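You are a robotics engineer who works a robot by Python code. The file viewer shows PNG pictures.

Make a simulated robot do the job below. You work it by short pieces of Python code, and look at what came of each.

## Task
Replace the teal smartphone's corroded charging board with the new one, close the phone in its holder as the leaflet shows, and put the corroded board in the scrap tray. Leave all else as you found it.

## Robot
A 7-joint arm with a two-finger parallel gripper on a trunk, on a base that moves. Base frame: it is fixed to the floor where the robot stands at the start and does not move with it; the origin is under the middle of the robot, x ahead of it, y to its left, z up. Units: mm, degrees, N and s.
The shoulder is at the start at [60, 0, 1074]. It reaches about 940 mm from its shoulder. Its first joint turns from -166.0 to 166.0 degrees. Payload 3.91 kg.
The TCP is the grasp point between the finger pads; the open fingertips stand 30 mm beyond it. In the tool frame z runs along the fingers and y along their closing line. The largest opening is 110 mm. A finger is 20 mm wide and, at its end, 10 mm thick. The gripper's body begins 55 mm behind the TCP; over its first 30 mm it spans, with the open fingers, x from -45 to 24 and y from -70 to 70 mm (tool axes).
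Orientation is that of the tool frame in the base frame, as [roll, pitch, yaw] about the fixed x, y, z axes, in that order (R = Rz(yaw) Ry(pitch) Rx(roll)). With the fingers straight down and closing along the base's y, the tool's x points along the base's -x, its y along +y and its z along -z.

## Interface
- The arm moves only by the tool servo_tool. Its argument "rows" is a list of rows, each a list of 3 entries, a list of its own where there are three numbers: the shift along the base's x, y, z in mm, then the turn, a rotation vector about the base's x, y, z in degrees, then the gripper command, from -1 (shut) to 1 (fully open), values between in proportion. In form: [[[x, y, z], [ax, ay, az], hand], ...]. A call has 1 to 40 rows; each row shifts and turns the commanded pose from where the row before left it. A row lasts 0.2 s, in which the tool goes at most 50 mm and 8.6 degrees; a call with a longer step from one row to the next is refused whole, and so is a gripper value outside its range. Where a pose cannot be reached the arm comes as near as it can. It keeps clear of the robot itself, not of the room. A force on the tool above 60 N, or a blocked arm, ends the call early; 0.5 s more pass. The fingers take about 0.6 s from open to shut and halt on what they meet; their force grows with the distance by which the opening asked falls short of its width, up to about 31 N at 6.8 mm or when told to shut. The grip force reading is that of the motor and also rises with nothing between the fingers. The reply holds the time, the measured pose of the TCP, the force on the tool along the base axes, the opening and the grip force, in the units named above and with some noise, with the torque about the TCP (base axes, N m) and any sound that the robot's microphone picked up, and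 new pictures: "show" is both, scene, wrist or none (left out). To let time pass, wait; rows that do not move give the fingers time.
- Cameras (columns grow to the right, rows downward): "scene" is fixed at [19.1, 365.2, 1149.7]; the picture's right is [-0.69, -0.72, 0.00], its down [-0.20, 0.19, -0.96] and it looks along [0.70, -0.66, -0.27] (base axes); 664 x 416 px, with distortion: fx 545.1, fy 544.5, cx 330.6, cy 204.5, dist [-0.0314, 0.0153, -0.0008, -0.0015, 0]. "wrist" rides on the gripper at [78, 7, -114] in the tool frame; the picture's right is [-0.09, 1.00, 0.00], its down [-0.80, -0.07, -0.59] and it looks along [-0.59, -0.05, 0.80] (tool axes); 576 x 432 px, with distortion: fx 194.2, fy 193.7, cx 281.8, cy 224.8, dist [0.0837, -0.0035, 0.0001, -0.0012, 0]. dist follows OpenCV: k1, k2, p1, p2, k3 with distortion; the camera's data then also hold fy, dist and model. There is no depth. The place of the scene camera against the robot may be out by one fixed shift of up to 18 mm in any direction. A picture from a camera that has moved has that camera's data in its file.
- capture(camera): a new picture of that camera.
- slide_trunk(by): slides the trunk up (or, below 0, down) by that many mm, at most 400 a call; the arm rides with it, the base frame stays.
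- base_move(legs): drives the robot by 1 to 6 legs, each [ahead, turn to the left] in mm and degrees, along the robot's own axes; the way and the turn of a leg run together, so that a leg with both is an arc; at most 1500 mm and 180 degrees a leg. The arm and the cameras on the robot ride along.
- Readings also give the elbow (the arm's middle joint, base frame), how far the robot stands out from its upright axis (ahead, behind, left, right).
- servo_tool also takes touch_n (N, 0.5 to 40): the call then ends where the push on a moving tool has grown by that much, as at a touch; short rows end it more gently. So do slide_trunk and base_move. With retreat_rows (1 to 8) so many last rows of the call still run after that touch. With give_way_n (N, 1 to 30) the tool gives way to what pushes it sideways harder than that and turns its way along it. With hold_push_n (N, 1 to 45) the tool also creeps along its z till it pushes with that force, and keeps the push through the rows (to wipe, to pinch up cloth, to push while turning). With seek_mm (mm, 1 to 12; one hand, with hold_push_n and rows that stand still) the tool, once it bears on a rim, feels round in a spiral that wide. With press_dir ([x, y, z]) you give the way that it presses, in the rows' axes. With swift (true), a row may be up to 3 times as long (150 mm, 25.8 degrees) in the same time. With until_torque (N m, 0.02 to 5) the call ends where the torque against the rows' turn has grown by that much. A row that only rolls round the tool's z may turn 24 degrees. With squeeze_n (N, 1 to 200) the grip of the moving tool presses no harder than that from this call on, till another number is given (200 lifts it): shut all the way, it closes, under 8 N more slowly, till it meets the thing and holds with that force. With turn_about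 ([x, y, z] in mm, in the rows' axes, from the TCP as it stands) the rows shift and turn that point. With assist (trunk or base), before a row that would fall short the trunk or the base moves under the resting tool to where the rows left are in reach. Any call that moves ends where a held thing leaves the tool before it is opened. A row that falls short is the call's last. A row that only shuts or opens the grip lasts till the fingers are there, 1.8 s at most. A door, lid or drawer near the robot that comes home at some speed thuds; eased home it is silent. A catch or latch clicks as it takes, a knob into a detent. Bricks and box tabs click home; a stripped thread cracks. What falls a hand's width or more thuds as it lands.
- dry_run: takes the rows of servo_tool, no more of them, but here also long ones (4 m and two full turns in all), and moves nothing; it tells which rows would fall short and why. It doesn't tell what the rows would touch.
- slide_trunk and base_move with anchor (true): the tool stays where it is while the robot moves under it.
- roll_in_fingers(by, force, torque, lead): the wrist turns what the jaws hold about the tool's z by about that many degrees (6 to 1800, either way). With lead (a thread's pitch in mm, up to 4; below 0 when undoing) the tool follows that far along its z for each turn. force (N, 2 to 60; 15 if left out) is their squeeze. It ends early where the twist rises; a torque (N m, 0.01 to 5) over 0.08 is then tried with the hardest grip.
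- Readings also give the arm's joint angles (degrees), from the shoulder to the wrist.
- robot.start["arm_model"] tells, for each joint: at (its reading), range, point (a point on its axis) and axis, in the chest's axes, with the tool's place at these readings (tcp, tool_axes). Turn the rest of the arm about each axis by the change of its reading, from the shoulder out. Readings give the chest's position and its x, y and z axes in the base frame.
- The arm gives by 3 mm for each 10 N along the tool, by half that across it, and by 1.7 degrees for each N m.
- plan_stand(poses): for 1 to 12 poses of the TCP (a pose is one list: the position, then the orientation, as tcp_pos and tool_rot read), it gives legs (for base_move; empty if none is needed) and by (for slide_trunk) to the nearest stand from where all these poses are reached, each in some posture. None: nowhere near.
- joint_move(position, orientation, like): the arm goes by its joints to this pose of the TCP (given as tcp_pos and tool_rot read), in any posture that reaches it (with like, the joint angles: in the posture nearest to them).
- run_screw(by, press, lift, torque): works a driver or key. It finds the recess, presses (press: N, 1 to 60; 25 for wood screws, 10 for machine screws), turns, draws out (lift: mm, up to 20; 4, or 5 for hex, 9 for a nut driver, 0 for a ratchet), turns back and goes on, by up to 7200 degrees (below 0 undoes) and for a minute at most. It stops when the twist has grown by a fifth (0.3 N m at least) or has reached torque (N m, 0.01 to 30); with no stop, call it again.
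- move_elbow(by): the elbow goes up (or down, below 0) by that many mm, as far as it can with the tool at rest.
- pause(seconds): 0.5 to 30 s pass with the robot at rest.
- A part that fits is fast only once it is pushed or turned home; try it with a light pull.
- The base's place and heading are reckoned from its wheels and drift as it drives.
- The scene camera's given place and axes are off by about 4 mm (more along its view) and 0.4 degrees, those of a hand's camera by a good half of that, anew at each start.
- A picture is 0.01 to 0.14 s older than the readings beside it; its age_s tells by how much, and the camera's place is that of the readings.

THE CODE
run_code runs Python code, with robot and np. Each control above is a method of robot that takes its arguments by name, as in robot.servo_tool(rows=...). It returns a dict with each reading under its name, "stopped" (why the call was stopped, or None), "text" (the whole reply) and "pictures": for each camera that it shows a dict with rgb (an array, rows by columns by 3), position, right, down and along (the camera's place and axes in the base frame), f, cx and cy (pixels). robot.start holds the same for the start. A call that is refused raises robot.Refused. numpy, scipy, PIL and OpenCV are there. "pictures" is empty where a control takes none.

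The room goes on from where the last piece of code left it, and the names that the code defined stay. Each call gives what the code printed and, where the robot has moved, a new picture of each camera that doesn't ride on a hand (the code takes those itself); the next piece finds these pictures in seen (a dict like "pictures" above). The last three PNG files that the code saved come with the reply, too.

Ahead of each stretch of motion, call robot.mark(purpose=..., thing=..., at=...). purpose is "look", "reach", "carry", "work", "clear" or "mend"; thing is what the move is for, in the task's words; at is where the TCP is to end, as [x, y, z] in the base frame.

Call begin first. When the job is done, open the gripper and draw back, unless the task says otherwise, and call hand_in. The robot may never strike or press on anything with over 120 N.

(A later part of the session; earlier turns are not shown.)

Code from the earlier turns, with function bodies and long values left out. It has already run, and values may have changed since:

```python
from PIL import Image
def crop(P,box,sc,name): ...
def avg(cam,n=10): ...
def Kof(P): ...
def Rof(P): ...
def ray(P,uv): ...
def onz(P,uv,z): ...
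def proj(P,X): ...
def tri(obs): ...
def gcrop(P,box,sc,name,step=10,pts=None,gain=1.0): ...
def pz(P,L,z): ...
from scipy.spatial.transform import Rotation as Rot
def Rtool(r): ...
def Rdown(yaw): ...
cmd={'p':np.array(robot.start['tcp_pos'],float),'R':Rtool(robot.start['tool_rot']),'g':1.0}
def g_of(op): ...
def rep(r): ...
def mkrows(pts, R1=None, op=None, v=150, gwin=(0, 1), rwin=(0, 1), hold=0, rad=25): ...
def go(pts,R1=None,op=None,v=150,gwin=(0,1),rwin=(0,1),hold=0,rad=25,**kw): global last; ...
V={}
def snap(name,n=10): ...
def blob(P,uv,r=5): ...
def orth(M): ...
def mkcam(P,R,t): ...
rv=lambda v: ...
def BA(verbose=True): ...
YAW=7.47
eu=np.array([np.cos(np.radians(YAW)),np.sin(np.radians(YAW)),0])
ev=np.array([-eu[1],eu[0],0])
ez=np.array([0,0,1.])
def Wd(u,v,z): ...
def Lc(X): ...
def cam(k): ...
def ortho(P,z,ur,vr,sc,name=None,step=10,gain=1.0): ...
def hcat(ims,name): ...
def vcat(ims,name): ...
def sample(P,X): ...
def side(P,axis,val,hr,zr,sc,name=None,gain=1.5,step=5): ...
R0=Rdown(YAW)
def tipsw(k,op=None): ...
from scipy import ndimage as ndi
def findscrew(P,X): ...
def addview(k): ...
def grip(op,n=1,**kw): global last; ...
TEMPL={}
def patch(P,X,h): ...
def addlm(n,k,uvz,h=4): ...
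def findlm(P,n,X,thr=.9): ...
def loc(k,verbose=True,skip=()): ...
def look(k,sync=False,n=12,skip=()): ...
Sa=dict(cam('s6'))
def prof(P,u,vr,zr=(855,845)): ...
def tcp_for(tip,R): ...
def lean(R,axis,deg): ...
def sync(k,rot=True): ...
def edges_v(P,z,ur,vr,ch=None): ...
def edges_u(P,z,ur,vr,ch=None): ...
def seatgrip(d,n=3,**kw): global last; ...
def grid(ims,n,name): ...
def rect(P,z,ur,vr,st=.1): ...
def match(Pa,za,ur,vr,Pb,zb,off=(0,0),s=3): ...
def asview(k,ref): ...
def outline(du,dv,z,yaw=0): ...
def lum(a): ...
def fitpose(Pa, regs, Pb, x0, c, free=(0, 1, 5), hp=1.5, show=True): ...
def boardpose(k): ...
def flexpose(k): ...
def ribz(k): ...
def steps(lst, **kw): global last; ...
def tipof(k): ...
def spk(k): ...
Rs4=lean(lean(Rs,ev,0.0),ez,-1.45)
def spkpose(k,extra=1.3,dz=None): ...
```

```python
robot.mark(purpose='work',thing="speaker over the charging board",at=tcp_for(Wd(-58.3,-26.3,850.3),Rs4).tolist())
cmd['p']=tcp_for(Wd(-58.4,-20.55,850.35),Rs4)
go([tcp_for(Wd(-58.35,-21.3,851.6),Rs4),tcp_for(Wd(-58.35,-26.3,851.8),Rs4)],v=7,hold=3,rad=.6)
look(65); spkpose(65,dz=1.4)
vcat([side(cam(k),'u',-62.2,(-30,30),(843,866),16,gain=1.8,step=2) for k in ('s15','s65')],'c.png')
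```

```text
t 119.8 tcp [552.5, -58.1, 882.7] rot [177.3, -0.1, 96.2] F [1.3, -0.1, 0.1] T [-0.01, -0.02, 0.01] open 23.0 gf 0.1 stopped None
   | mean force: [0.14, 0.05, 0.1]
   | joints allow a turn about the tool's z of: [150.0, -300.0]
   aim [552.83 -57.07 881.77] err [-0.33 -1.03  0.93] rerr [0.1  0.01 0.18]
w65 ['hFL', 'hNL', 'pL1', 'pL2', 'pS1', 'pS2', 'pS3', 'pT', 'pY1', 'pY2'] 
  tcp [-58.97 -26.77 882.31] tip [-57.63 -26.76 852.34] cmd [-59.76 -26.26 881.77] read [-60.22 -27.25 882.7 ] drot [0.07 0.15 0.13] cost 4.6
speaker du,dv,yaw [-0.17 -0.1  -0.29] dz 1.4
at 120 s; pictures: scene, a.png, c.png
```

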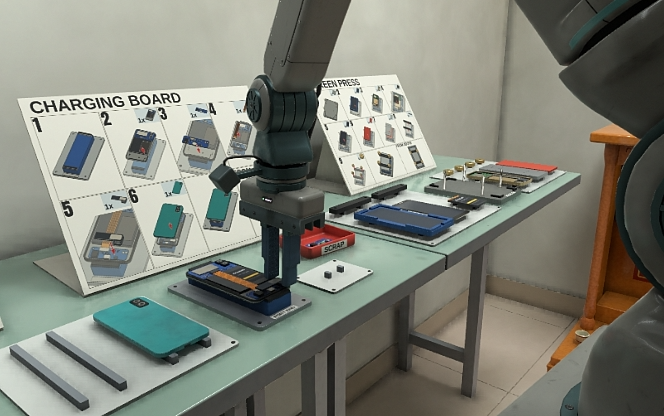

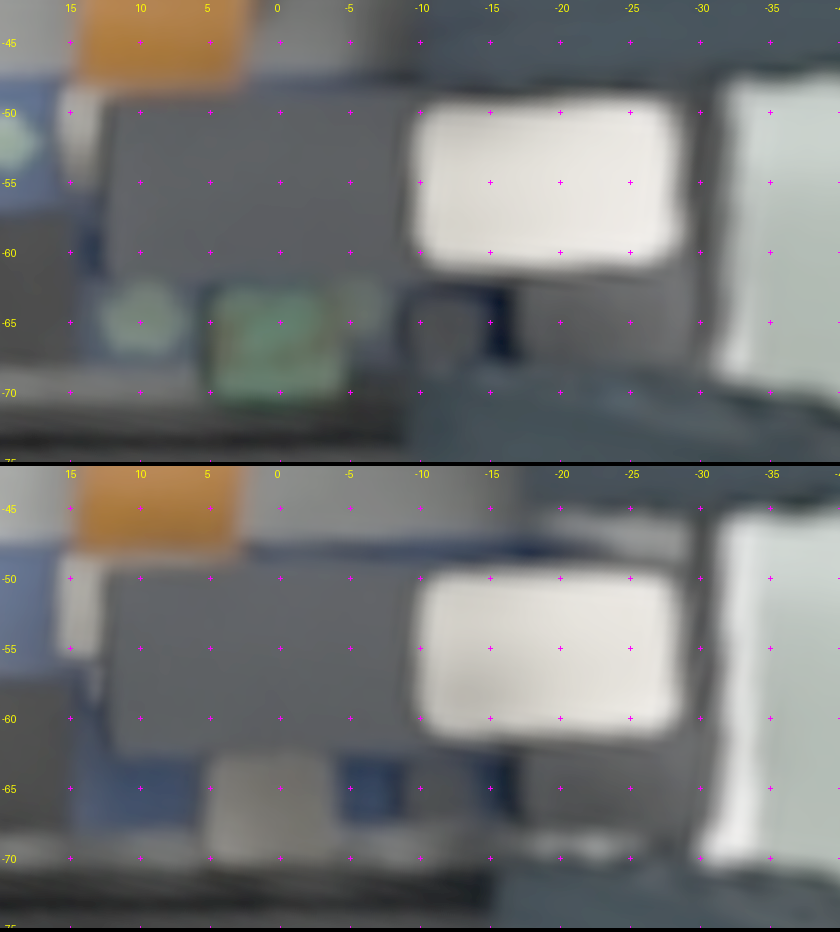

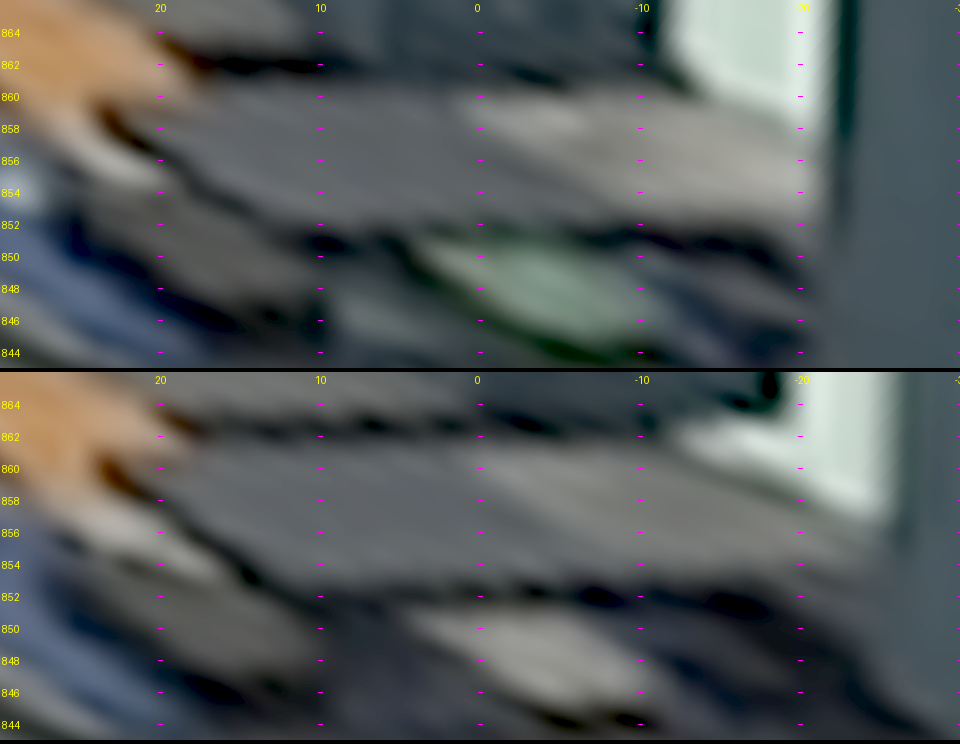

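```python
steps([(-0.4*eu-0.35*ez,None),(0,None),(0,None)])
look(66)
t=tipof(66)
if abs(t[0]+58.25)<.45 and 851.4<t[2]<852.15:
    grip(0,3); look(67); spkpose(67,dz=1.4)
```

```text
t 120.5 tcp [552.1, -57.7, 883.1] rot [177.3, -0.1, 96.2] F [0.1, -0.7, 0.8] T [-0.02, -0.01, 0.01] open 23.0 gf 0.1 stopped None
   | mean force: [0.22, 0.15, 0.06]
   | joints allow a turn about the tool's z of: [150.0, -300.0]
w66 ['hFL', 'hNL', 'pL1', 'pL2', 'pS1', 'pS2', 'pS3', 'pT', 'pY1', 'pY2'] 
  tcp [-59.73 -27.34 882.21] tip [-58.39 -27.32 852.24] cmd [-60.16 -26.26 881.42] read [-60.57 -26.8  883.1 ] drot [0.07 0.16 0.12] cost 3.3
at 121 s; pictures: scene
```

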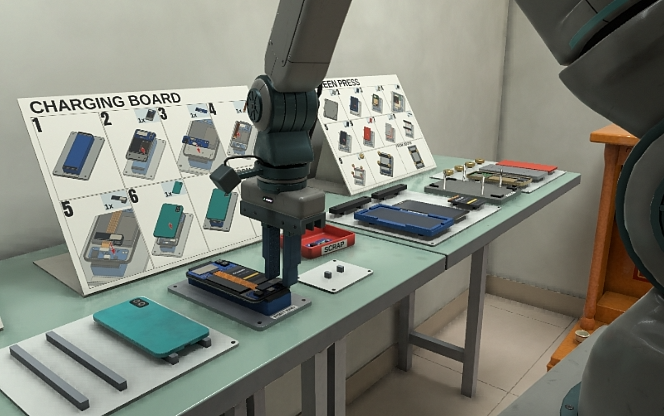

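```python
steps([(-0.2*ez,None),(0,None),(0,0),(0,None),(0,None)])
look(67); spkpose(67,dz=1.4)
vcat([side(cam(k),'u',-62.2,(-30,30),(843,866),16,gain=1.8,step=2) for k in ('s15','s67')],'c.png')
```

```text
t 121.8 tcp [552.1, -57.7, 882.9] rot [177.3, -0.1, 96.2] F [0.6, 0.6, 0.6] T [0.0, 0.01, -0.06] open 18.7 gf 30.7 stopped None
   | mean force: [-0.25, 0.0, 0.71]
   | joints allow a turn about the tool's z of: [150.0, -300.0]
w67 ['hFL', 'hNL', 'pL1', 'pL2', 'pS1', 'pS2', 'pS3', 'pT', 'pY1', 'pY2'] 
  tcp [-59.73 -27.26 881.89] tip [-58.39 -27.23 851.92] cmd [-60.16 -26.26 881.22] read [-60.57 -26.8  882.9 ] drot [0.1  0.15 0.13] cost 3.5
speaker du,dv,yaw [-0.02 -0.3  -0.86] dz 1.4
at 122 s; pictures: scene, a.png, c.png
```

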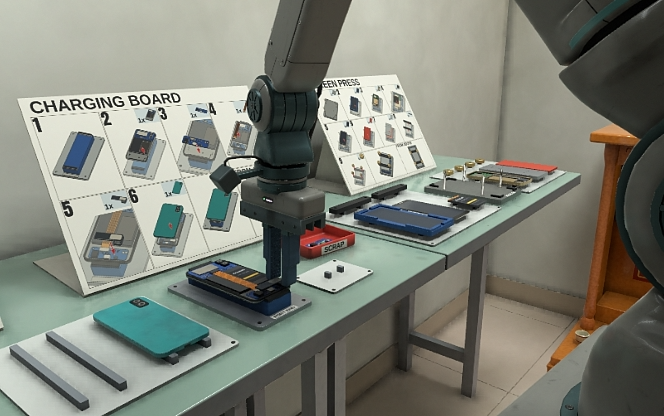

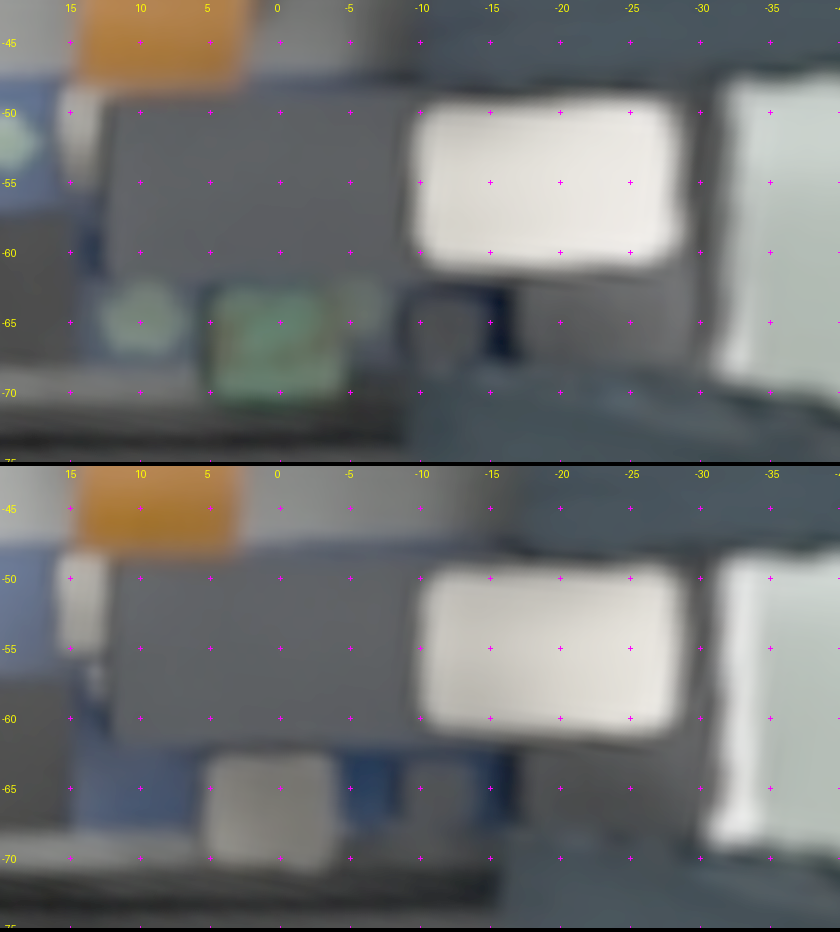

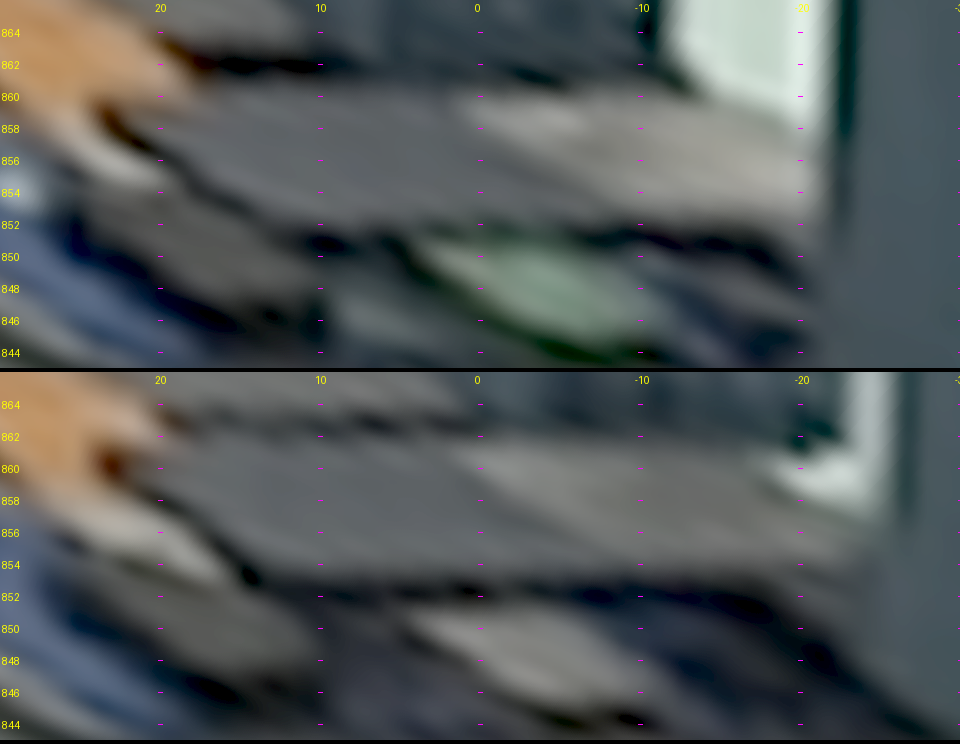

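```python
steps([(-0.8*ez+0.1*ev,None),(-1.1*ez,None),(-1.1*ez,None),(0,None),(0,None),(0,None)])
look(68); spkpose(68,dz=1.4+tipof(68)[2]-tipof(67)[2])
vcat([side(cam(k),'u',-62.2,(-30,30),(843,866),16,gain=1.8,step=2) for k in ('s15','s68')],'c.png')
```

```text
t 123.1 tcp [552.7, -58.0, 881.2] rot [177.4, -0.1, 96.3] F [-0.9, 0.4, 4.0] T [0.03, 0.08, -0.01] open 18.7 gf 30.6 stopped None
   | mean force: [-0.68, -0.04, 4.37]
   | joints allow a turn about the tool's z of: [150.0, -300.0]
   | heard: snap
w68 ['hFL', 'hNL', 'pL1', 'pL2', 'pS1', 'pS2', 'pS3', 'pT', 'pY1', 'pY2'] 
  tcp [-60.   -27.01 880.77] tip [-58.71 -26.96 850.8 ] cmd [-60.16 -26.16 878.22] read [-60.01 -27.17 881.2 ] drot [0.12 0.27 0.17] cost 8.2
speaker du,dv,yaw [-0.32  0.1  -0.86] dz 0.27524684167985924
at 123 s; pictures: scene, a.png, c.png
```

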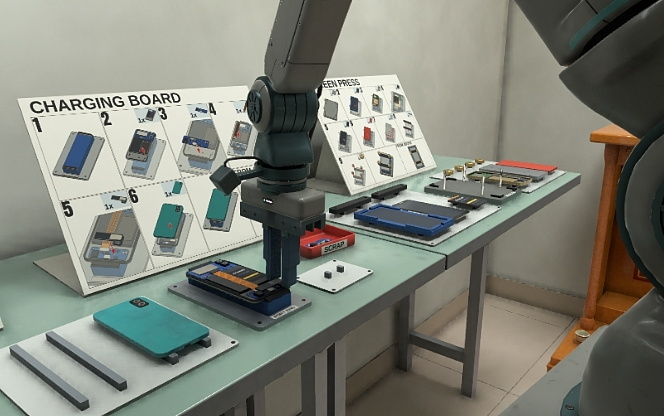

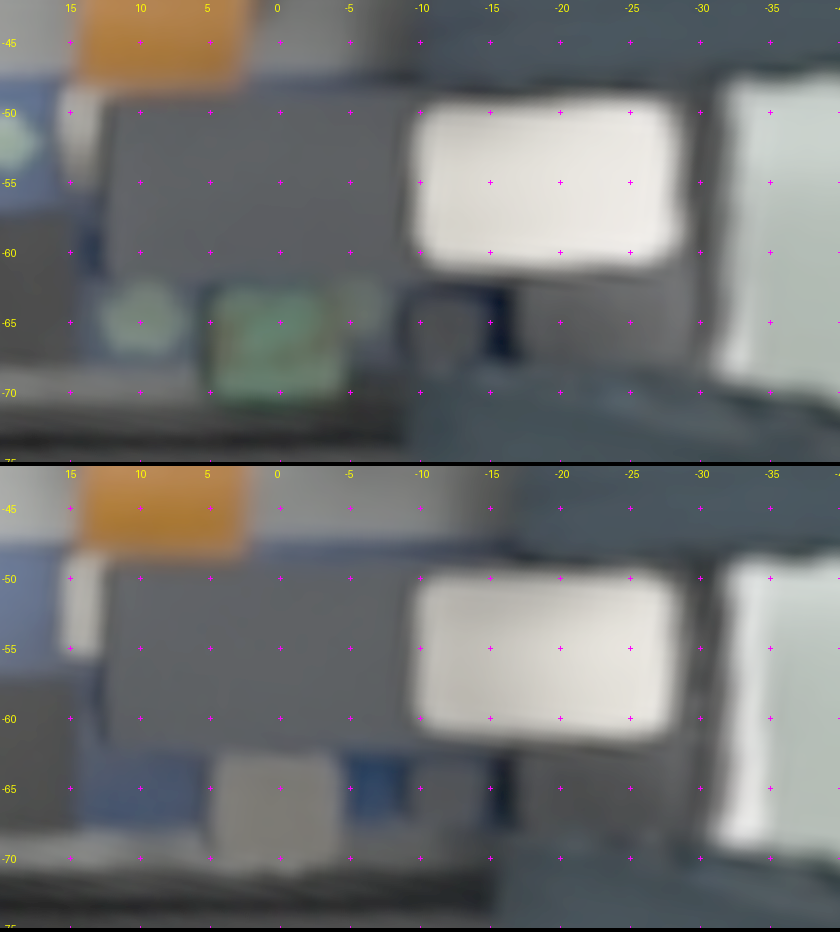

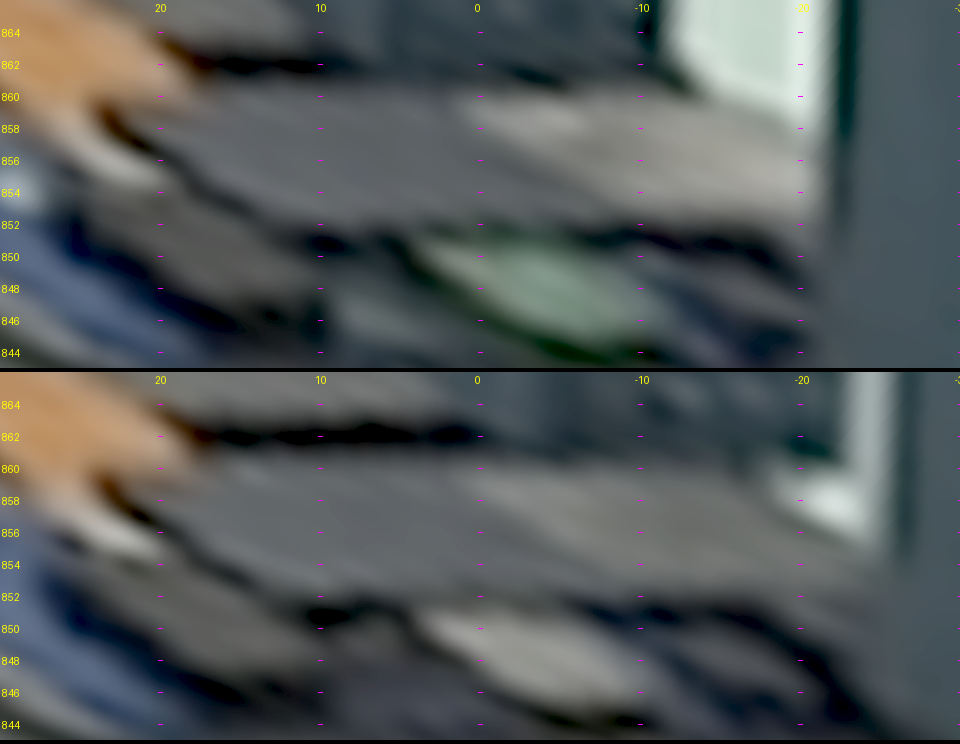

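```python
steps([(1.5*ez,None),(1.1*ez,None),(0.6*ez,None),(0,None),(0,None),(0,None)])
look(69); spkpose(69,dz=0)
hcat([ortho(cam(k),838.8,(-90,90),(90,185),4.5,step=10) for k in ('w9','w29','s69')],'b.png')
```

```text
t 124.4 tcp [552.8, -58.0, 881.2] rot [177.5, -0.1, 96.4] F [-2.3, 1.4, 0.6] T [-0.01, 0.06, 0.06] open 18.7 gf 31.0 stopped None
   | mean force: [-1.98, 1.78, 0.1]
   | joints allow a turn about the tool's z of: [150.0, -300.0]
w69 ['hFL', 'hNL', 'pL1', 'pL2', 'pS1', 'pS2', 'pS3', 'pT', 'pY1', 'pY2'] 
  tcp [-59.95 -26.95 880.91] tip [-58.7  -26.9  850.93] cmd [-60.16 -26.16 881.42] read [-59.91 -27.19 881.2 ] drot [0.11 0.33 0.17] cost 5.7
speaker du,dv,yaw [-0.32 -0.05 -0.86] dz 0
at 124 s; pictures: scene, a.png, b.png
```

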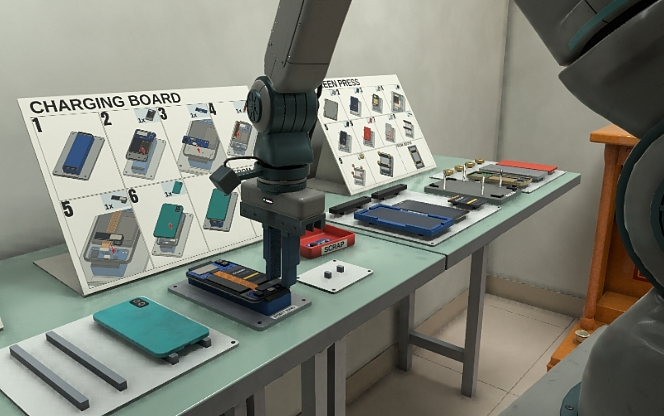

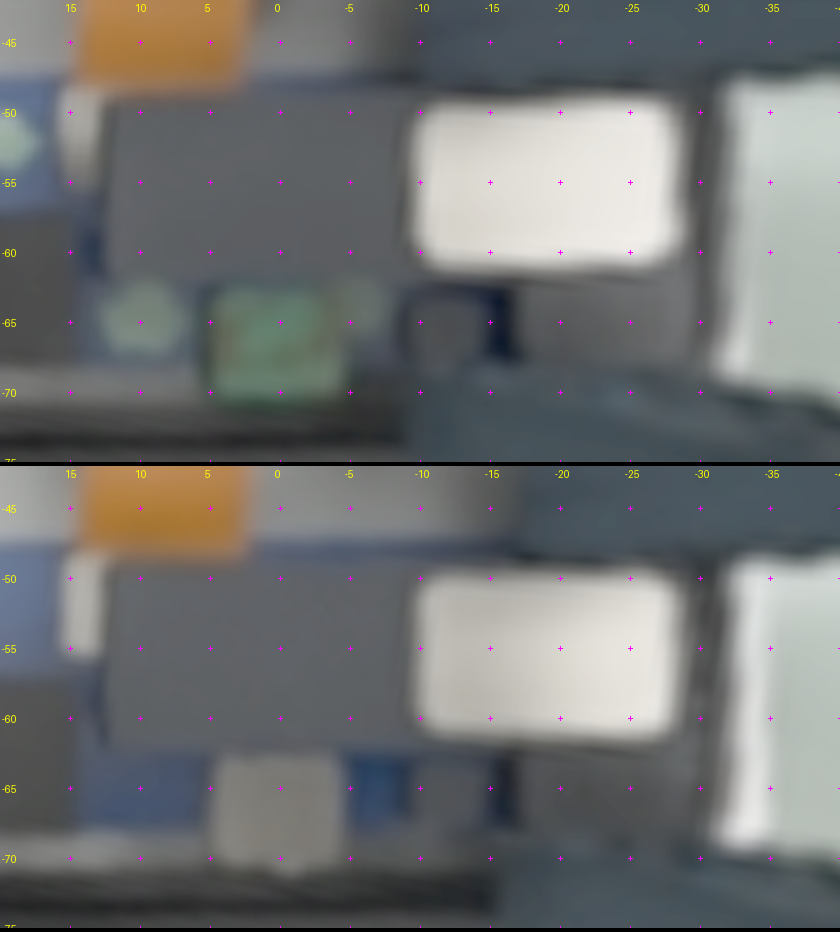

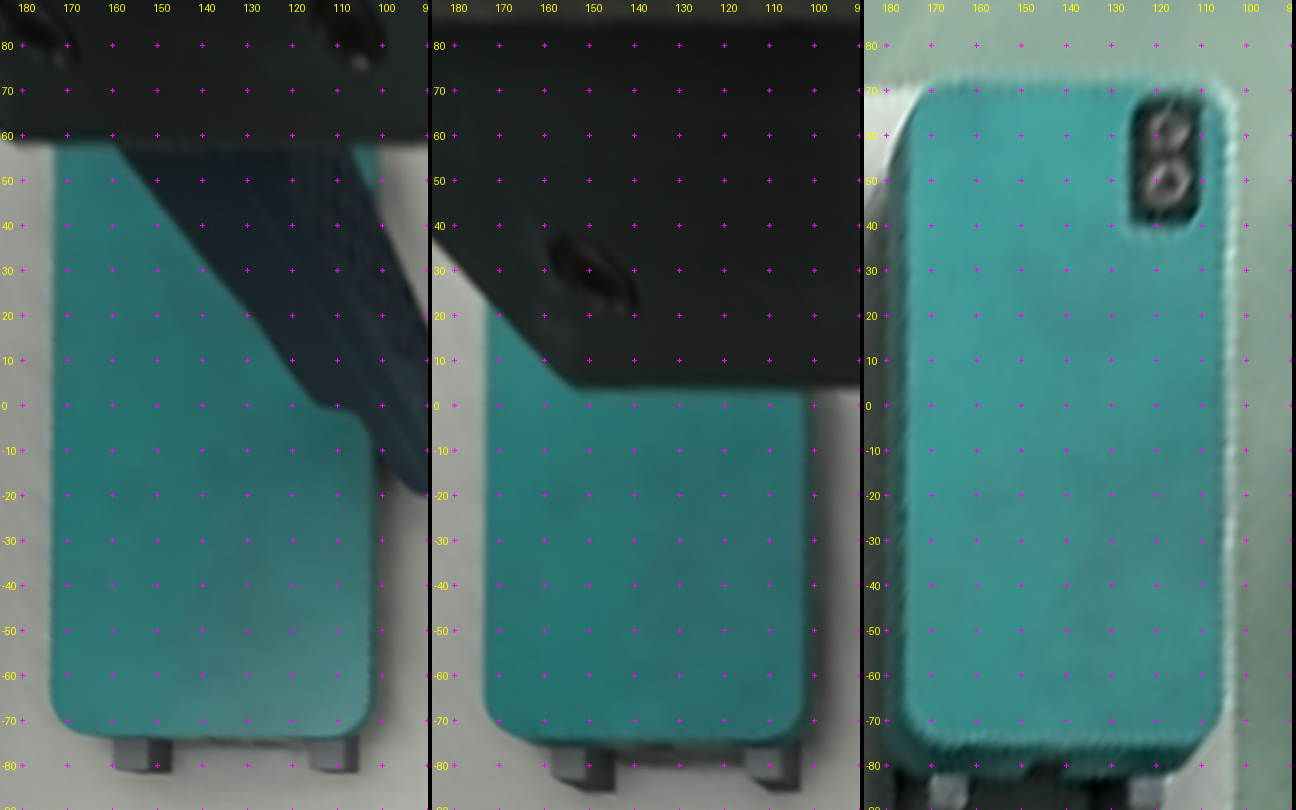

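```python
steps([(1.0*ez,None),(0,None),(0,None),(0,None)])
look(70); spkpose(70,dz=0)
```

```text
t 125.3 tcp [552.7, -58.0, 881.2] rot [177.5, -0.1, 96.4] F [-2.2, 1.8, -2.7] T [0.08, 0.05, 0.04] open 18.7 gf 30.6 stopped None
   | mean force: [-2.08, 2.22, -2.31]
   | joints allow a turn about the tool's z of: [150.0, -300.0]
w70 ['hFL', 'hNL', 'pL1', 'pL2', 'pS1', 'pS2', 'pS3', 'pT', 'pY1', 'pY2'] 
  tcp [-59.95 -26.99 880.92] tip [-58.71 -26.92 850.95] cmd [-60.16 -26.16 882.42] read [-60.01 -27.17 881.2 ] drot [0.14 0.34 0.16] cost 7.2
speaker du,dv,yaw [-0.32 -0.1  -0.86] dz 0
at 125 s; pictures: scene, a.png
```

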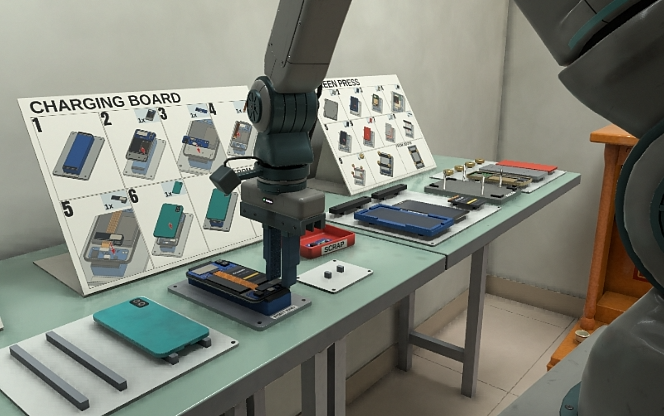

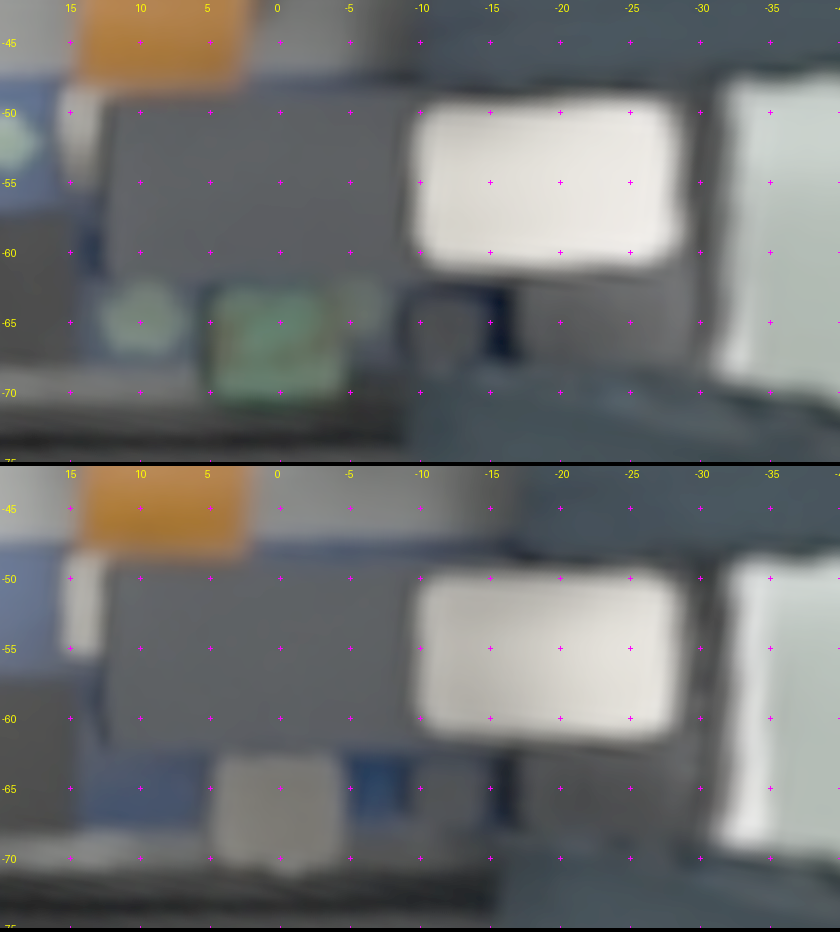

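```python
robot.mark(purpose='clear',thing="speaker over the charging board",at=(cmd['p']+15*ez).tolist())
steps([(-0.9*ez,None),(0,26)])
cmd['p']=tcp_for(Wd(-58.5,-26.9,851.2),Rs4); cmd['R']=Rot.from_rotvec([.08,.15,.13],degrees=True)*Rs4
tcg=Wd(0.3,138.5,834.0)
robot.mark(purpose='reach',thing="teal smartphone's back cover",at=tcp_for(tcg,R0).tolist())
go([cmd['p']+18*ez,tcp_for(Wd(0.3,138.5,866),R0),tcp_for(tcg+7*ez,R0)],R0,op=84,v=80,hold=3,rwin=(.06,.88),gwin=(.2,1),rad=20)
look(71)
gcrop(V['w71'],(0,0,576,300),2.4,'a.png',step=50,gain=1.3)
ortho(cam('w71'),837.8,(-90,70),(85,192),6,'b.png',step=10)
vcat([Image.fromarray(P['rgb']).crop((185,252,295,306)).resize((1210,594),Image.BICUBIC) for P in (Sa,V['s71'])],'c.png')
```

```text
t 126.0 tcp [553.8, -59.3, 882.1] rot [177.4, 0.0, 96.3] F [0.5, -0.6, -0.6] T [0.0, -0.01, 0.01] open 25.8 gf 0.1 stopped None
   | joints allow a turn about the tool's z of: [150.0, -300.0]
t 130.7 tcp [591.2, 113.4, 870.5] rot [179.7, -0.1, -172.5] F [-0.3, -0.2, 0.0] T [0.0, -0.01, 0.0] open 84.1 gf 0.1 stopped None
   | mean force: [-0.51, -0.19, -0.2]
   | joints allow a turn about the tool's z of: [210.0, -220.0]
   aim [590.96 114.11 871.  ] err [ 0.24 -0.71 -0.5 ] rerr [0.28 0.14 0.03]
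w71 ['hNL', 'pL1', 'pL2', 'pP1', 'pS3', 'pT', 'pY1', 'pY2', 'rNR', 'rX'] 
  tcp [  0.8  139.07 871.56] tip [  0.84 139.22 841.56] cmd [  0.3 138.5 871. ] read [  0.45 137.77 870.5 ] drot [ 0.28 -0.04  0.04] cost 2.0
at 131 s; pictures: scene, a.png, b.png, c.png
```

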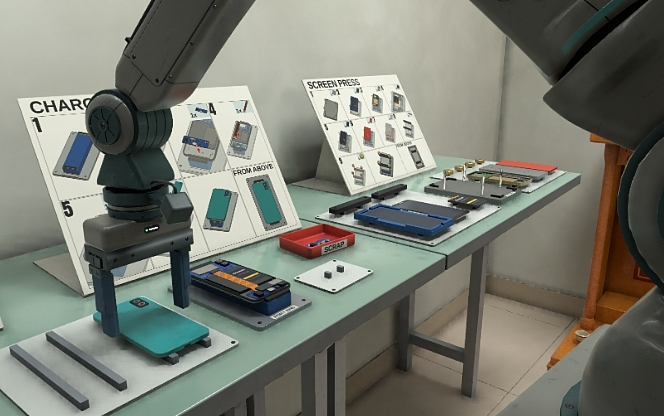

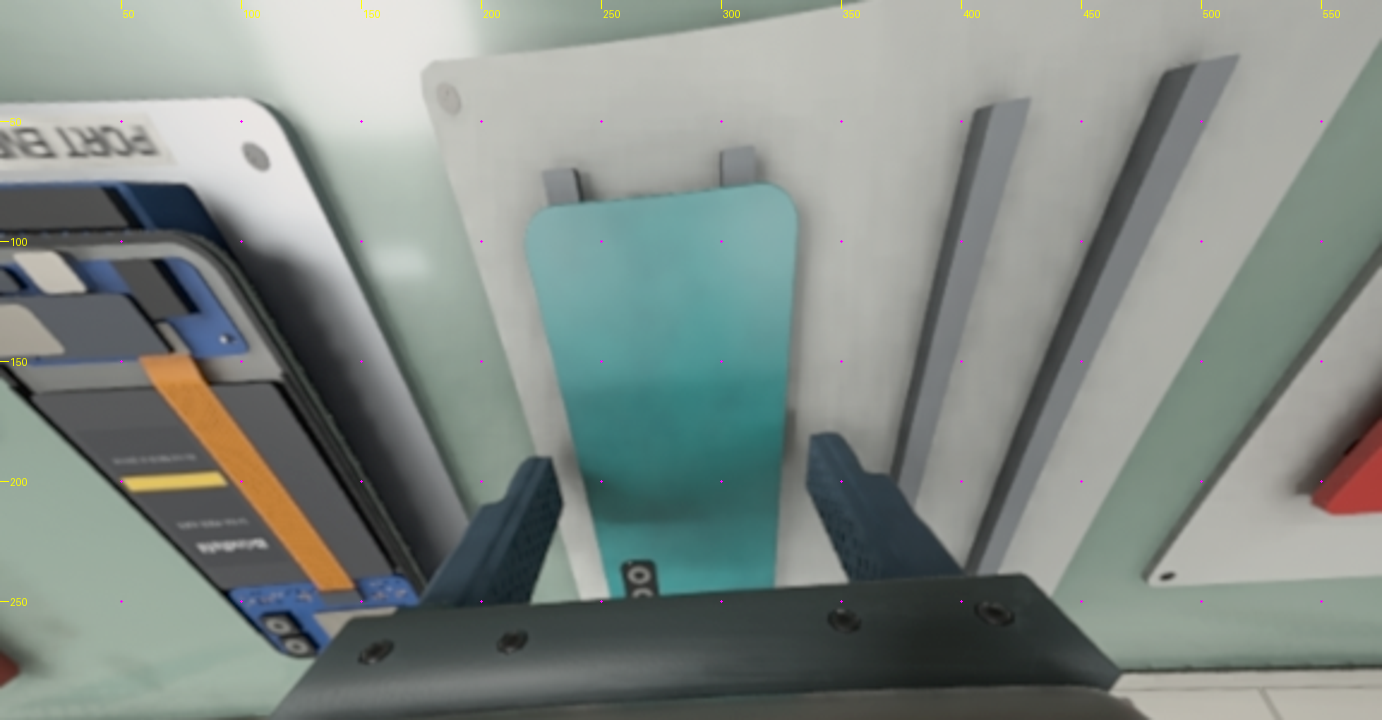

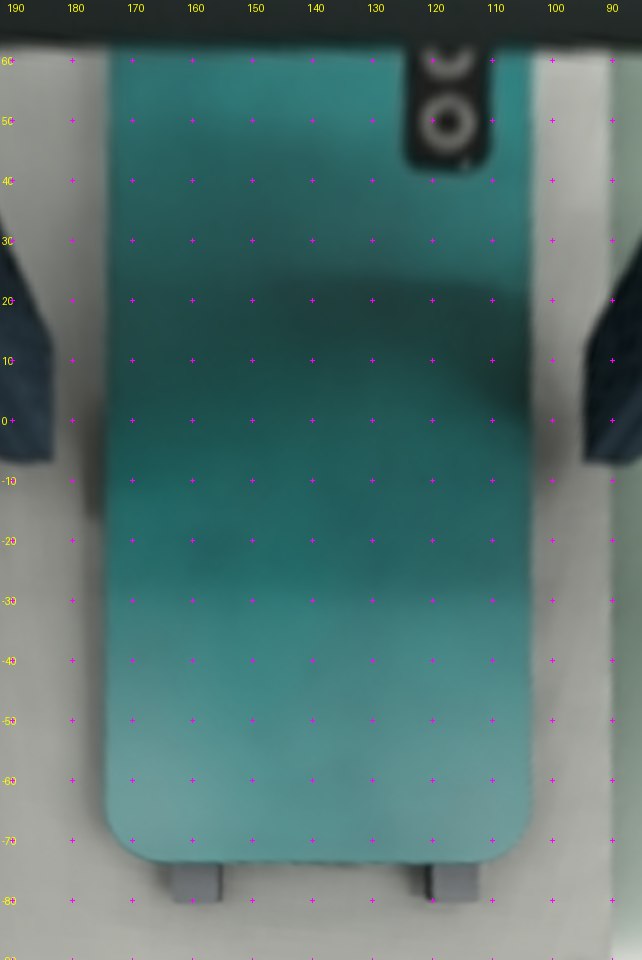

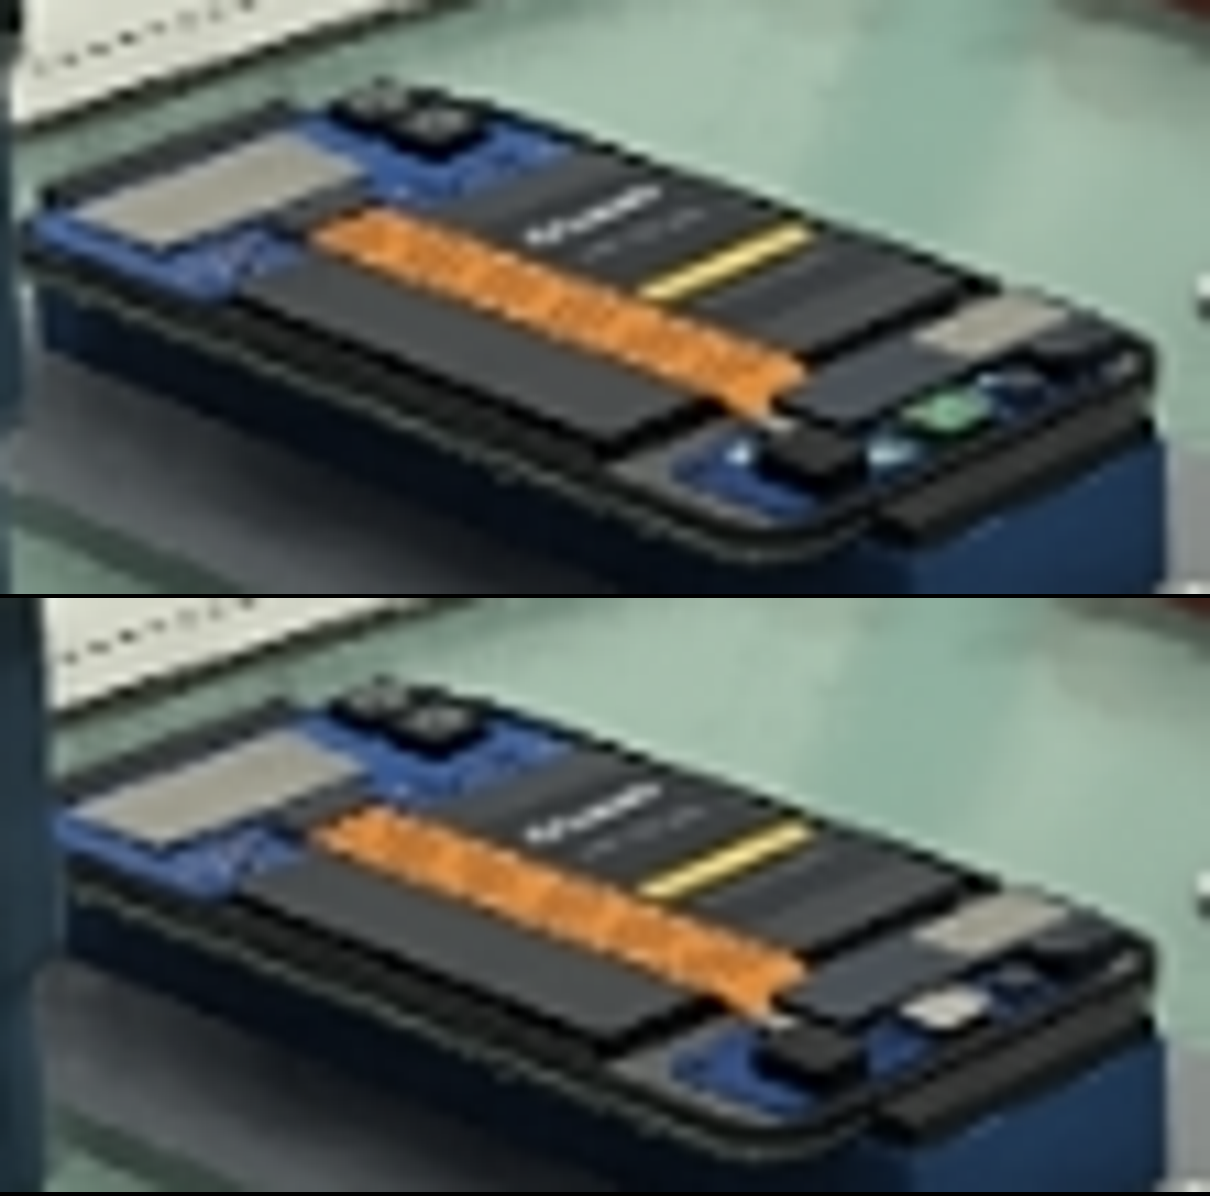

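```python
cmd['R']=Rot.from_rotvec([.22,0,0],degrees=True)*R0; cmd['p']=cmd['p']+0.3*ez+0.3*eu
go(tcp_for(tcg,R0),R0,v=10,hold=2)
look(72)
if 833.0<tipof(72)[2]<835:
    grip(0,3); look(73)
```

```text
t 132.0 tcp [590.3, 113.8, 863.7] rot [179.8, 0.1, -172.7] F [-0.2, 0.6, 0.2] T [0.01, 0.0, 0.03] open 84.1 gf 0.1 stopped None
   | mean force: [0.24, 0.5, 0.06]
   | joints allow a turn about the tool's z of: [210.0, -220.0]
   aim [590.96 114.11 864.  ] err [-0.66 -0.31 -0.3 ] rerr [ 0.21 -0.07 -0.17]
w72 ['hNL', 'pL1', 'pL2', 'pP1', 'pS3', 'pT', 'pY1', 'pY2', 'rNR', 'rX'] 
  tcp [  0.05 138.66 864.18] tip [  0.12 138.81 834.18] cmd [  0.3 138.5 864. ] read [ -0.39 138.28 863.7 ] drot [ 0.3  -0.08  0.06] cost 2.0
t 133.2 tcp [590.0, 113.6, 863.8] rot [179.9, -0.2, -172.6] F [0.8, -0.2, 2.7] T [0.01, 0.05, 0.02] open 70.4 gf 30.9 stopped None
   | mean force: [0.08, -0.15, 1.28]
   | joints allow a turn about the tool's z of: [210.0, -220.0]
w73 ['hNL', 'pL1', 'pL2', 'pP1', 'pS3', 'pT', 'pY1', 'pY2', 'rNR', 'rX'] 
  tcp [ -0.32 138.39 864.24] tip [ -0.41 138.42 834.24] cmd [  0.3 138.5 864. ] read [ -0.72 138.12 863.8 ] drot [0.04 0.17 0.06] cost 1.9
at 133 s; pictures: scene
```

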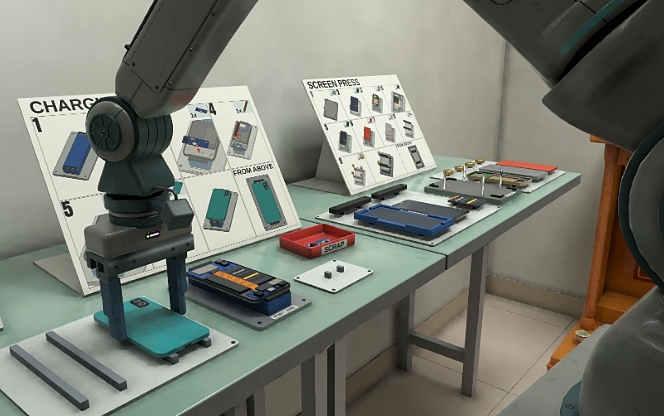

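```python
tci=Wd(-0.3,0,849.8)
robot.mark(purpose='carry',thing="teal smartphone's back cover",at=tcp_for(tci,R0).tolist())
go([cmd['p']+34*ez,tcp_for(tci+18*ez,R0),tcp_for(tci+6*ez,R0)],v=70,hold=3,rad=14)
SK=[n for n in TEMPL if n[1]!='P']
look(74,skip=SK)
loc('w3',skip=SK); loc('w4',skip=SK)
def edge_px(P,X0,dirn,along,half=3,sign=None):
    # strongest luminance edge across dirn, averaged along 'along'
    s=np.arange(-half,half+.01,.05); t=np.linspace(-1,1,41); S_,T_=np.meshgrid(s,t,indexing='ij')
    X=X0+S_[...,None]*dirn+T_[...,None]*along; uv=proj(P,X.reshape(-1,3))
    g=ndi.map_coordinates(lum(P['rgb'].astype(np.float32)).astype(float),[uv[:,1],uv[:,0]],order=3).reshape(S_.shape).mean(1)
    d=np.gradient(ndi.gaussian_filter1d(g,4)); d=np.abs(d) if sign is None else d*sign
    i=np.argmax(d); return s[i],d[i]*20
def coverpose(kw,ks,dz):
    Pw,Ps=cam(kw),cam(ks); z=853.4+dz; o={}
    for u in (-55,30):
        a=edge_px(Pw,Wd(u,35.5,z),ev,7*eu)[0]; b=edge_px(Pw,Wd(u,-35.5,z),ev,7*eu)[0]; o['v%d'%u]=(a+b)/2; o['w%d'%u]=a-b
    o['u']=np.mean([edge_px(Pw,Wd(-73.7,v,z),eu,4*ev,sign=1)[0] for v in (-12,12)])
    o['zfar']=edge_px(Ps,Wd(50,35.5+o['v30'],z),ez,9*eu,sign=1)[0]; o['znear']=edge_px(Ps,Wd(-50,35.5+o['v-55'],z),ez,9*eu,sign=1)[0]
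    o['zL']=edge_px(Ps,Wd(-73.7+o['u'],18,z),ez,6*ev,sign=1)[0]; o['zR']=edge_px(Ps,Wd(-73.7+o['u'],-18,z),ez,6*ev,sign=1)[0]
    print(kw,'dz',round(dz,2),{k:round(float(v),2) for k,v in o.items()}); return o
coverpose('w3','s3',0); coverpose('w4','s3',0); coverpose('w2','s0',0); dzc=tipof(74)[2]-849.8; coverpose('w74','s74',dzc)
hcat([ortho(cam('w4'),853.4,(-90,60),(-48,48),6),ortho(cam('w74'),853.4+dzc,(-90,60),(-48,48),6)],'a.png')
vcat([side(cam(k),'v',35.5,(-85,85),(840,868),8,gain=1.6) for k in ('s3','s74')],'b.png')
```

```text
t 136.5 tcp [609.2, -24.1, 886.2] rot [179.9, -0.2, -172.6] F [0.2, 0.0, -0.8] T [0.01, -0.01, 0.02] open 70.4 gf 31.0 stopped None
   | mean force: [0.28, -0.04, -0.16]
   | joints allow a turn about the tool's z of: [220.0, -210.0]
   aim [608.37 -23.29 885.8 ] err [ 0.83 -0.81  0.4 ] rerr [ 0.07  0.21 -0.07]
w74 ['hNL', 'hNR', 'nFL', 'nFR', 'nNL', 'pP1', 'pP2', 'rNR'] 
  tcp [  0.65   0.18 886.75] tip [  0.62   0.26 856.75] cmd [ -0.3  -0.  885.8] read [  0.42  -0.91 886.2 ] drot [ 0.14  0.08 -0.1 ] cost 4.2
w3 ['hNL', 'hNR', 'nFL', 'nFR', 'nNL', 'pP1', 'pP2', 'rNR'] 
  tcp [ -0.34   0.39 879.49] tip [ -0.35   0.46 849.49] cmd [ -0.42  -0.11 878.6 ] read [ -1.63   0.37 880.1 ] drot [0.13 0.05 0.23] cost 3.4
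w4 ['hNL', 'hNR', 'nFL', 'nFR', 'nNL', 'pP1', 'pP2'] 
  tcp [ -0.29   0.11 879.16] tip [ -0.31   0.12 849.16] cmd [ -0.42  -0.11 878.6 ] read [ -1.57   0.06 880.  ] drot [ 0.    0.03 -0.21] cost 1.0
w3 dz 0 {'v-55': 0.07, 'w-55': 0.45, 'v30': 0.05, 'w30': 0.1, 'u': -0.03, 'zfar': -0.2, 'znear': -0.2, 'zL': -0.4, 'zR': -0.35}
w4 dz 0 {'v-55': 0.12, 'w-55': 0.35, 'v30': 0.12, 'w30': 0.15, 'u': -0.0, 'zfar': -0.15, 'znear': -0.15, 'zL': -0.4, 'zR': -0.35}
w2 dz 0 {'v-55': 0.02, 'w-55': 0.25, 'v30': 0.12, 'w30': 0.15, 'u': 0.07, 'zfar': -0.15, 'znear': -0.2, 'zL': -0.45, 'zR': -0.4}
w74 dz 6.95 {'v-55': 0.65, 'w-55': 0.0, 'v30': 0.05, 'w30': -0.3, 'u': 0.32, 'zfar': -1.05, 'znear': -1.1, 'zL': -1.05, 'zR': -1.25}
at 137 s; pictures: scene, a.png, b.png
```

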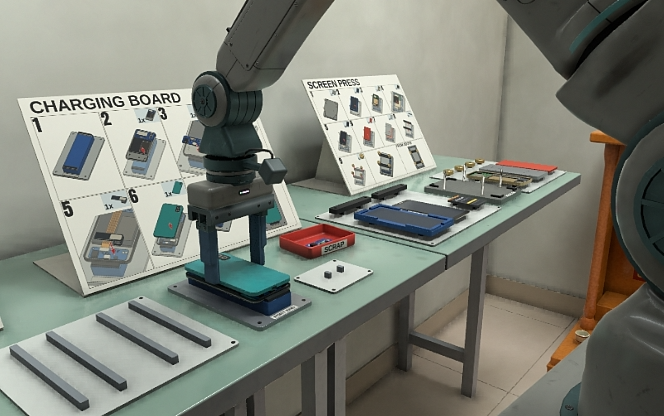

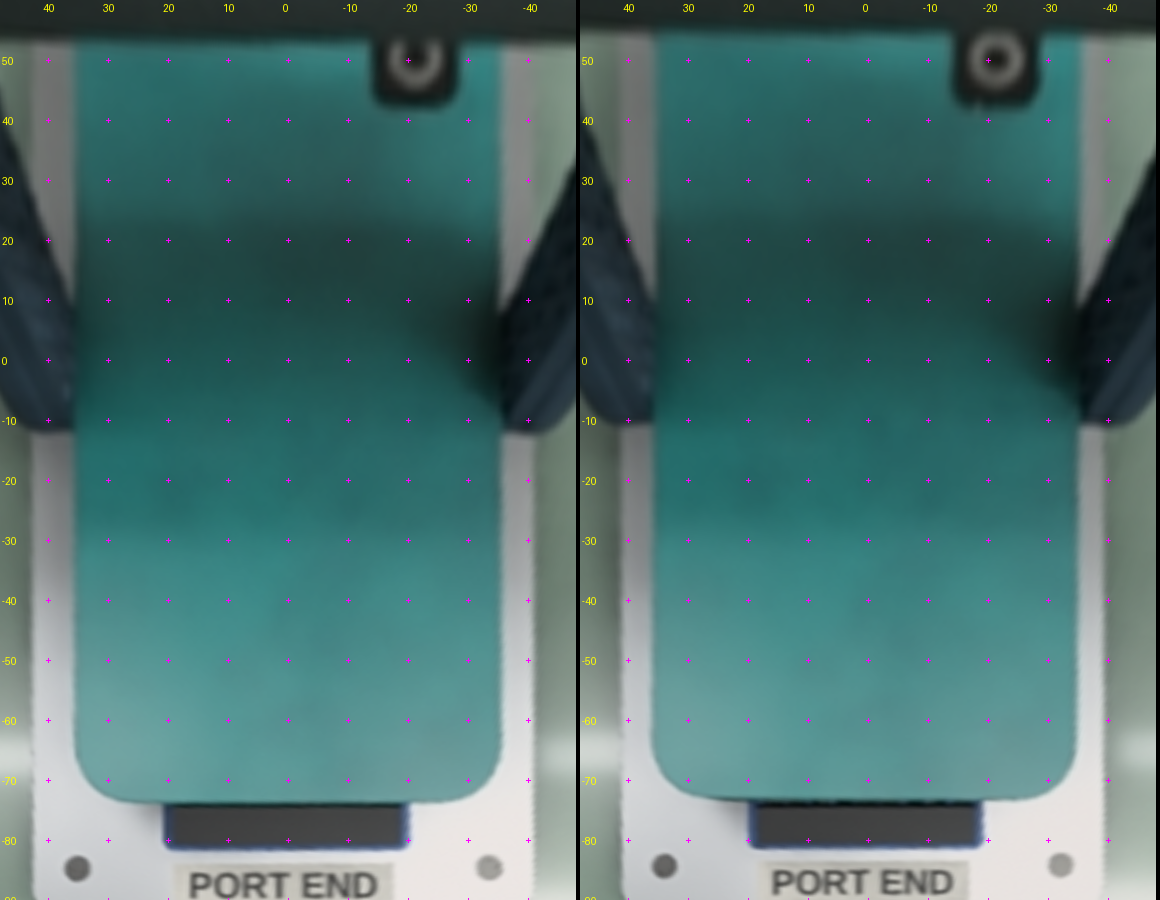

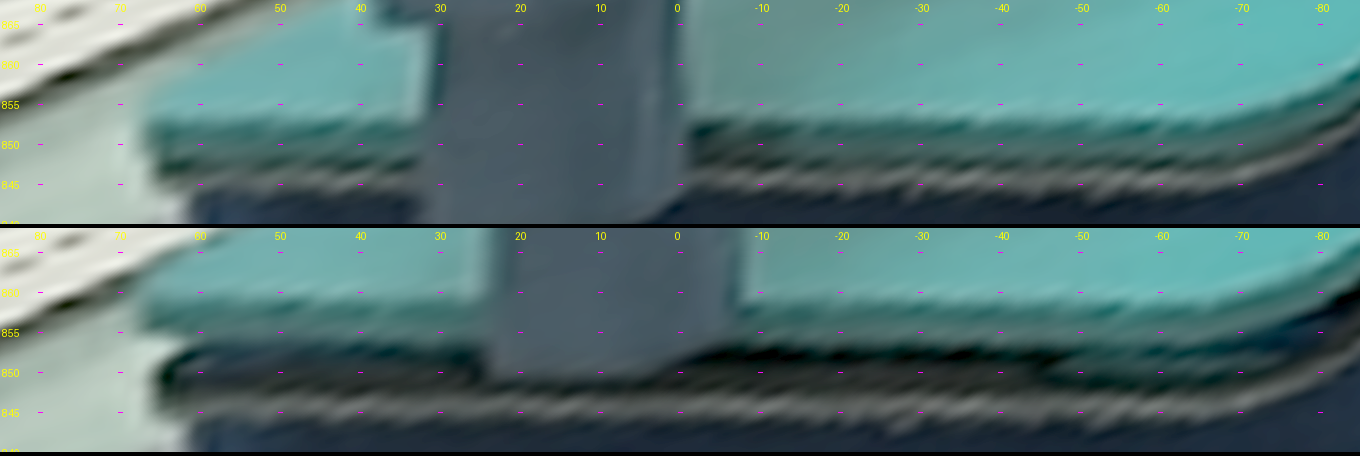

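```python
Rc1=Rdown(YAW+0.4)
go(cmd['p']-3.4*ez-0.05*eu-0.1*ev,Rc1,v=5,hold=3)
look(75,skip=SK); coverpose('w75','s75',tipof(75)[2]-850.6)
```

```text
t 138.0 tcp [607.6, -24.1, 882.6] rot [180.0, -0.2, -172.1] F [0.1, 0.5, -0.4] T [0.02, -0.04, 0.0] open 70.4 gf 30.9 stopped None
   | mean force: [-0.09, 0.18, -0.49]
   | joints allow a turn about the tool's z of: [230.0, -210.0]
   aim [608.33 -23.4  882.4 ] err [-0.73 -0.7   0.2 ] rerr [-0.03  0.2   0.03]
w75 ['hNL', 'hNR', 'nFL', 'nFR', 'nNL', 'pP1', 'pP2', 'rNR'] 
  tcp [  0.28  -0.29 882.77] tip [  0.23  -0.25 852.77] cmd [ -0.35  -0.1  882.4 ] read [ -1.17  -0.7  882.6 ] drot [ 0.08  0.11 -0.02] cost 1.1
w75 dz 2.17 {'v-55': -0.35, 'w-55': 0.4, 'v30': -0.25, 'w30': 0.1, 'u': 0.12, 'zfar': -0.25, 'znear': -0.2, 'zL': -0.3, 'zR': -0.2}
at 138 s; pictures: scene
```

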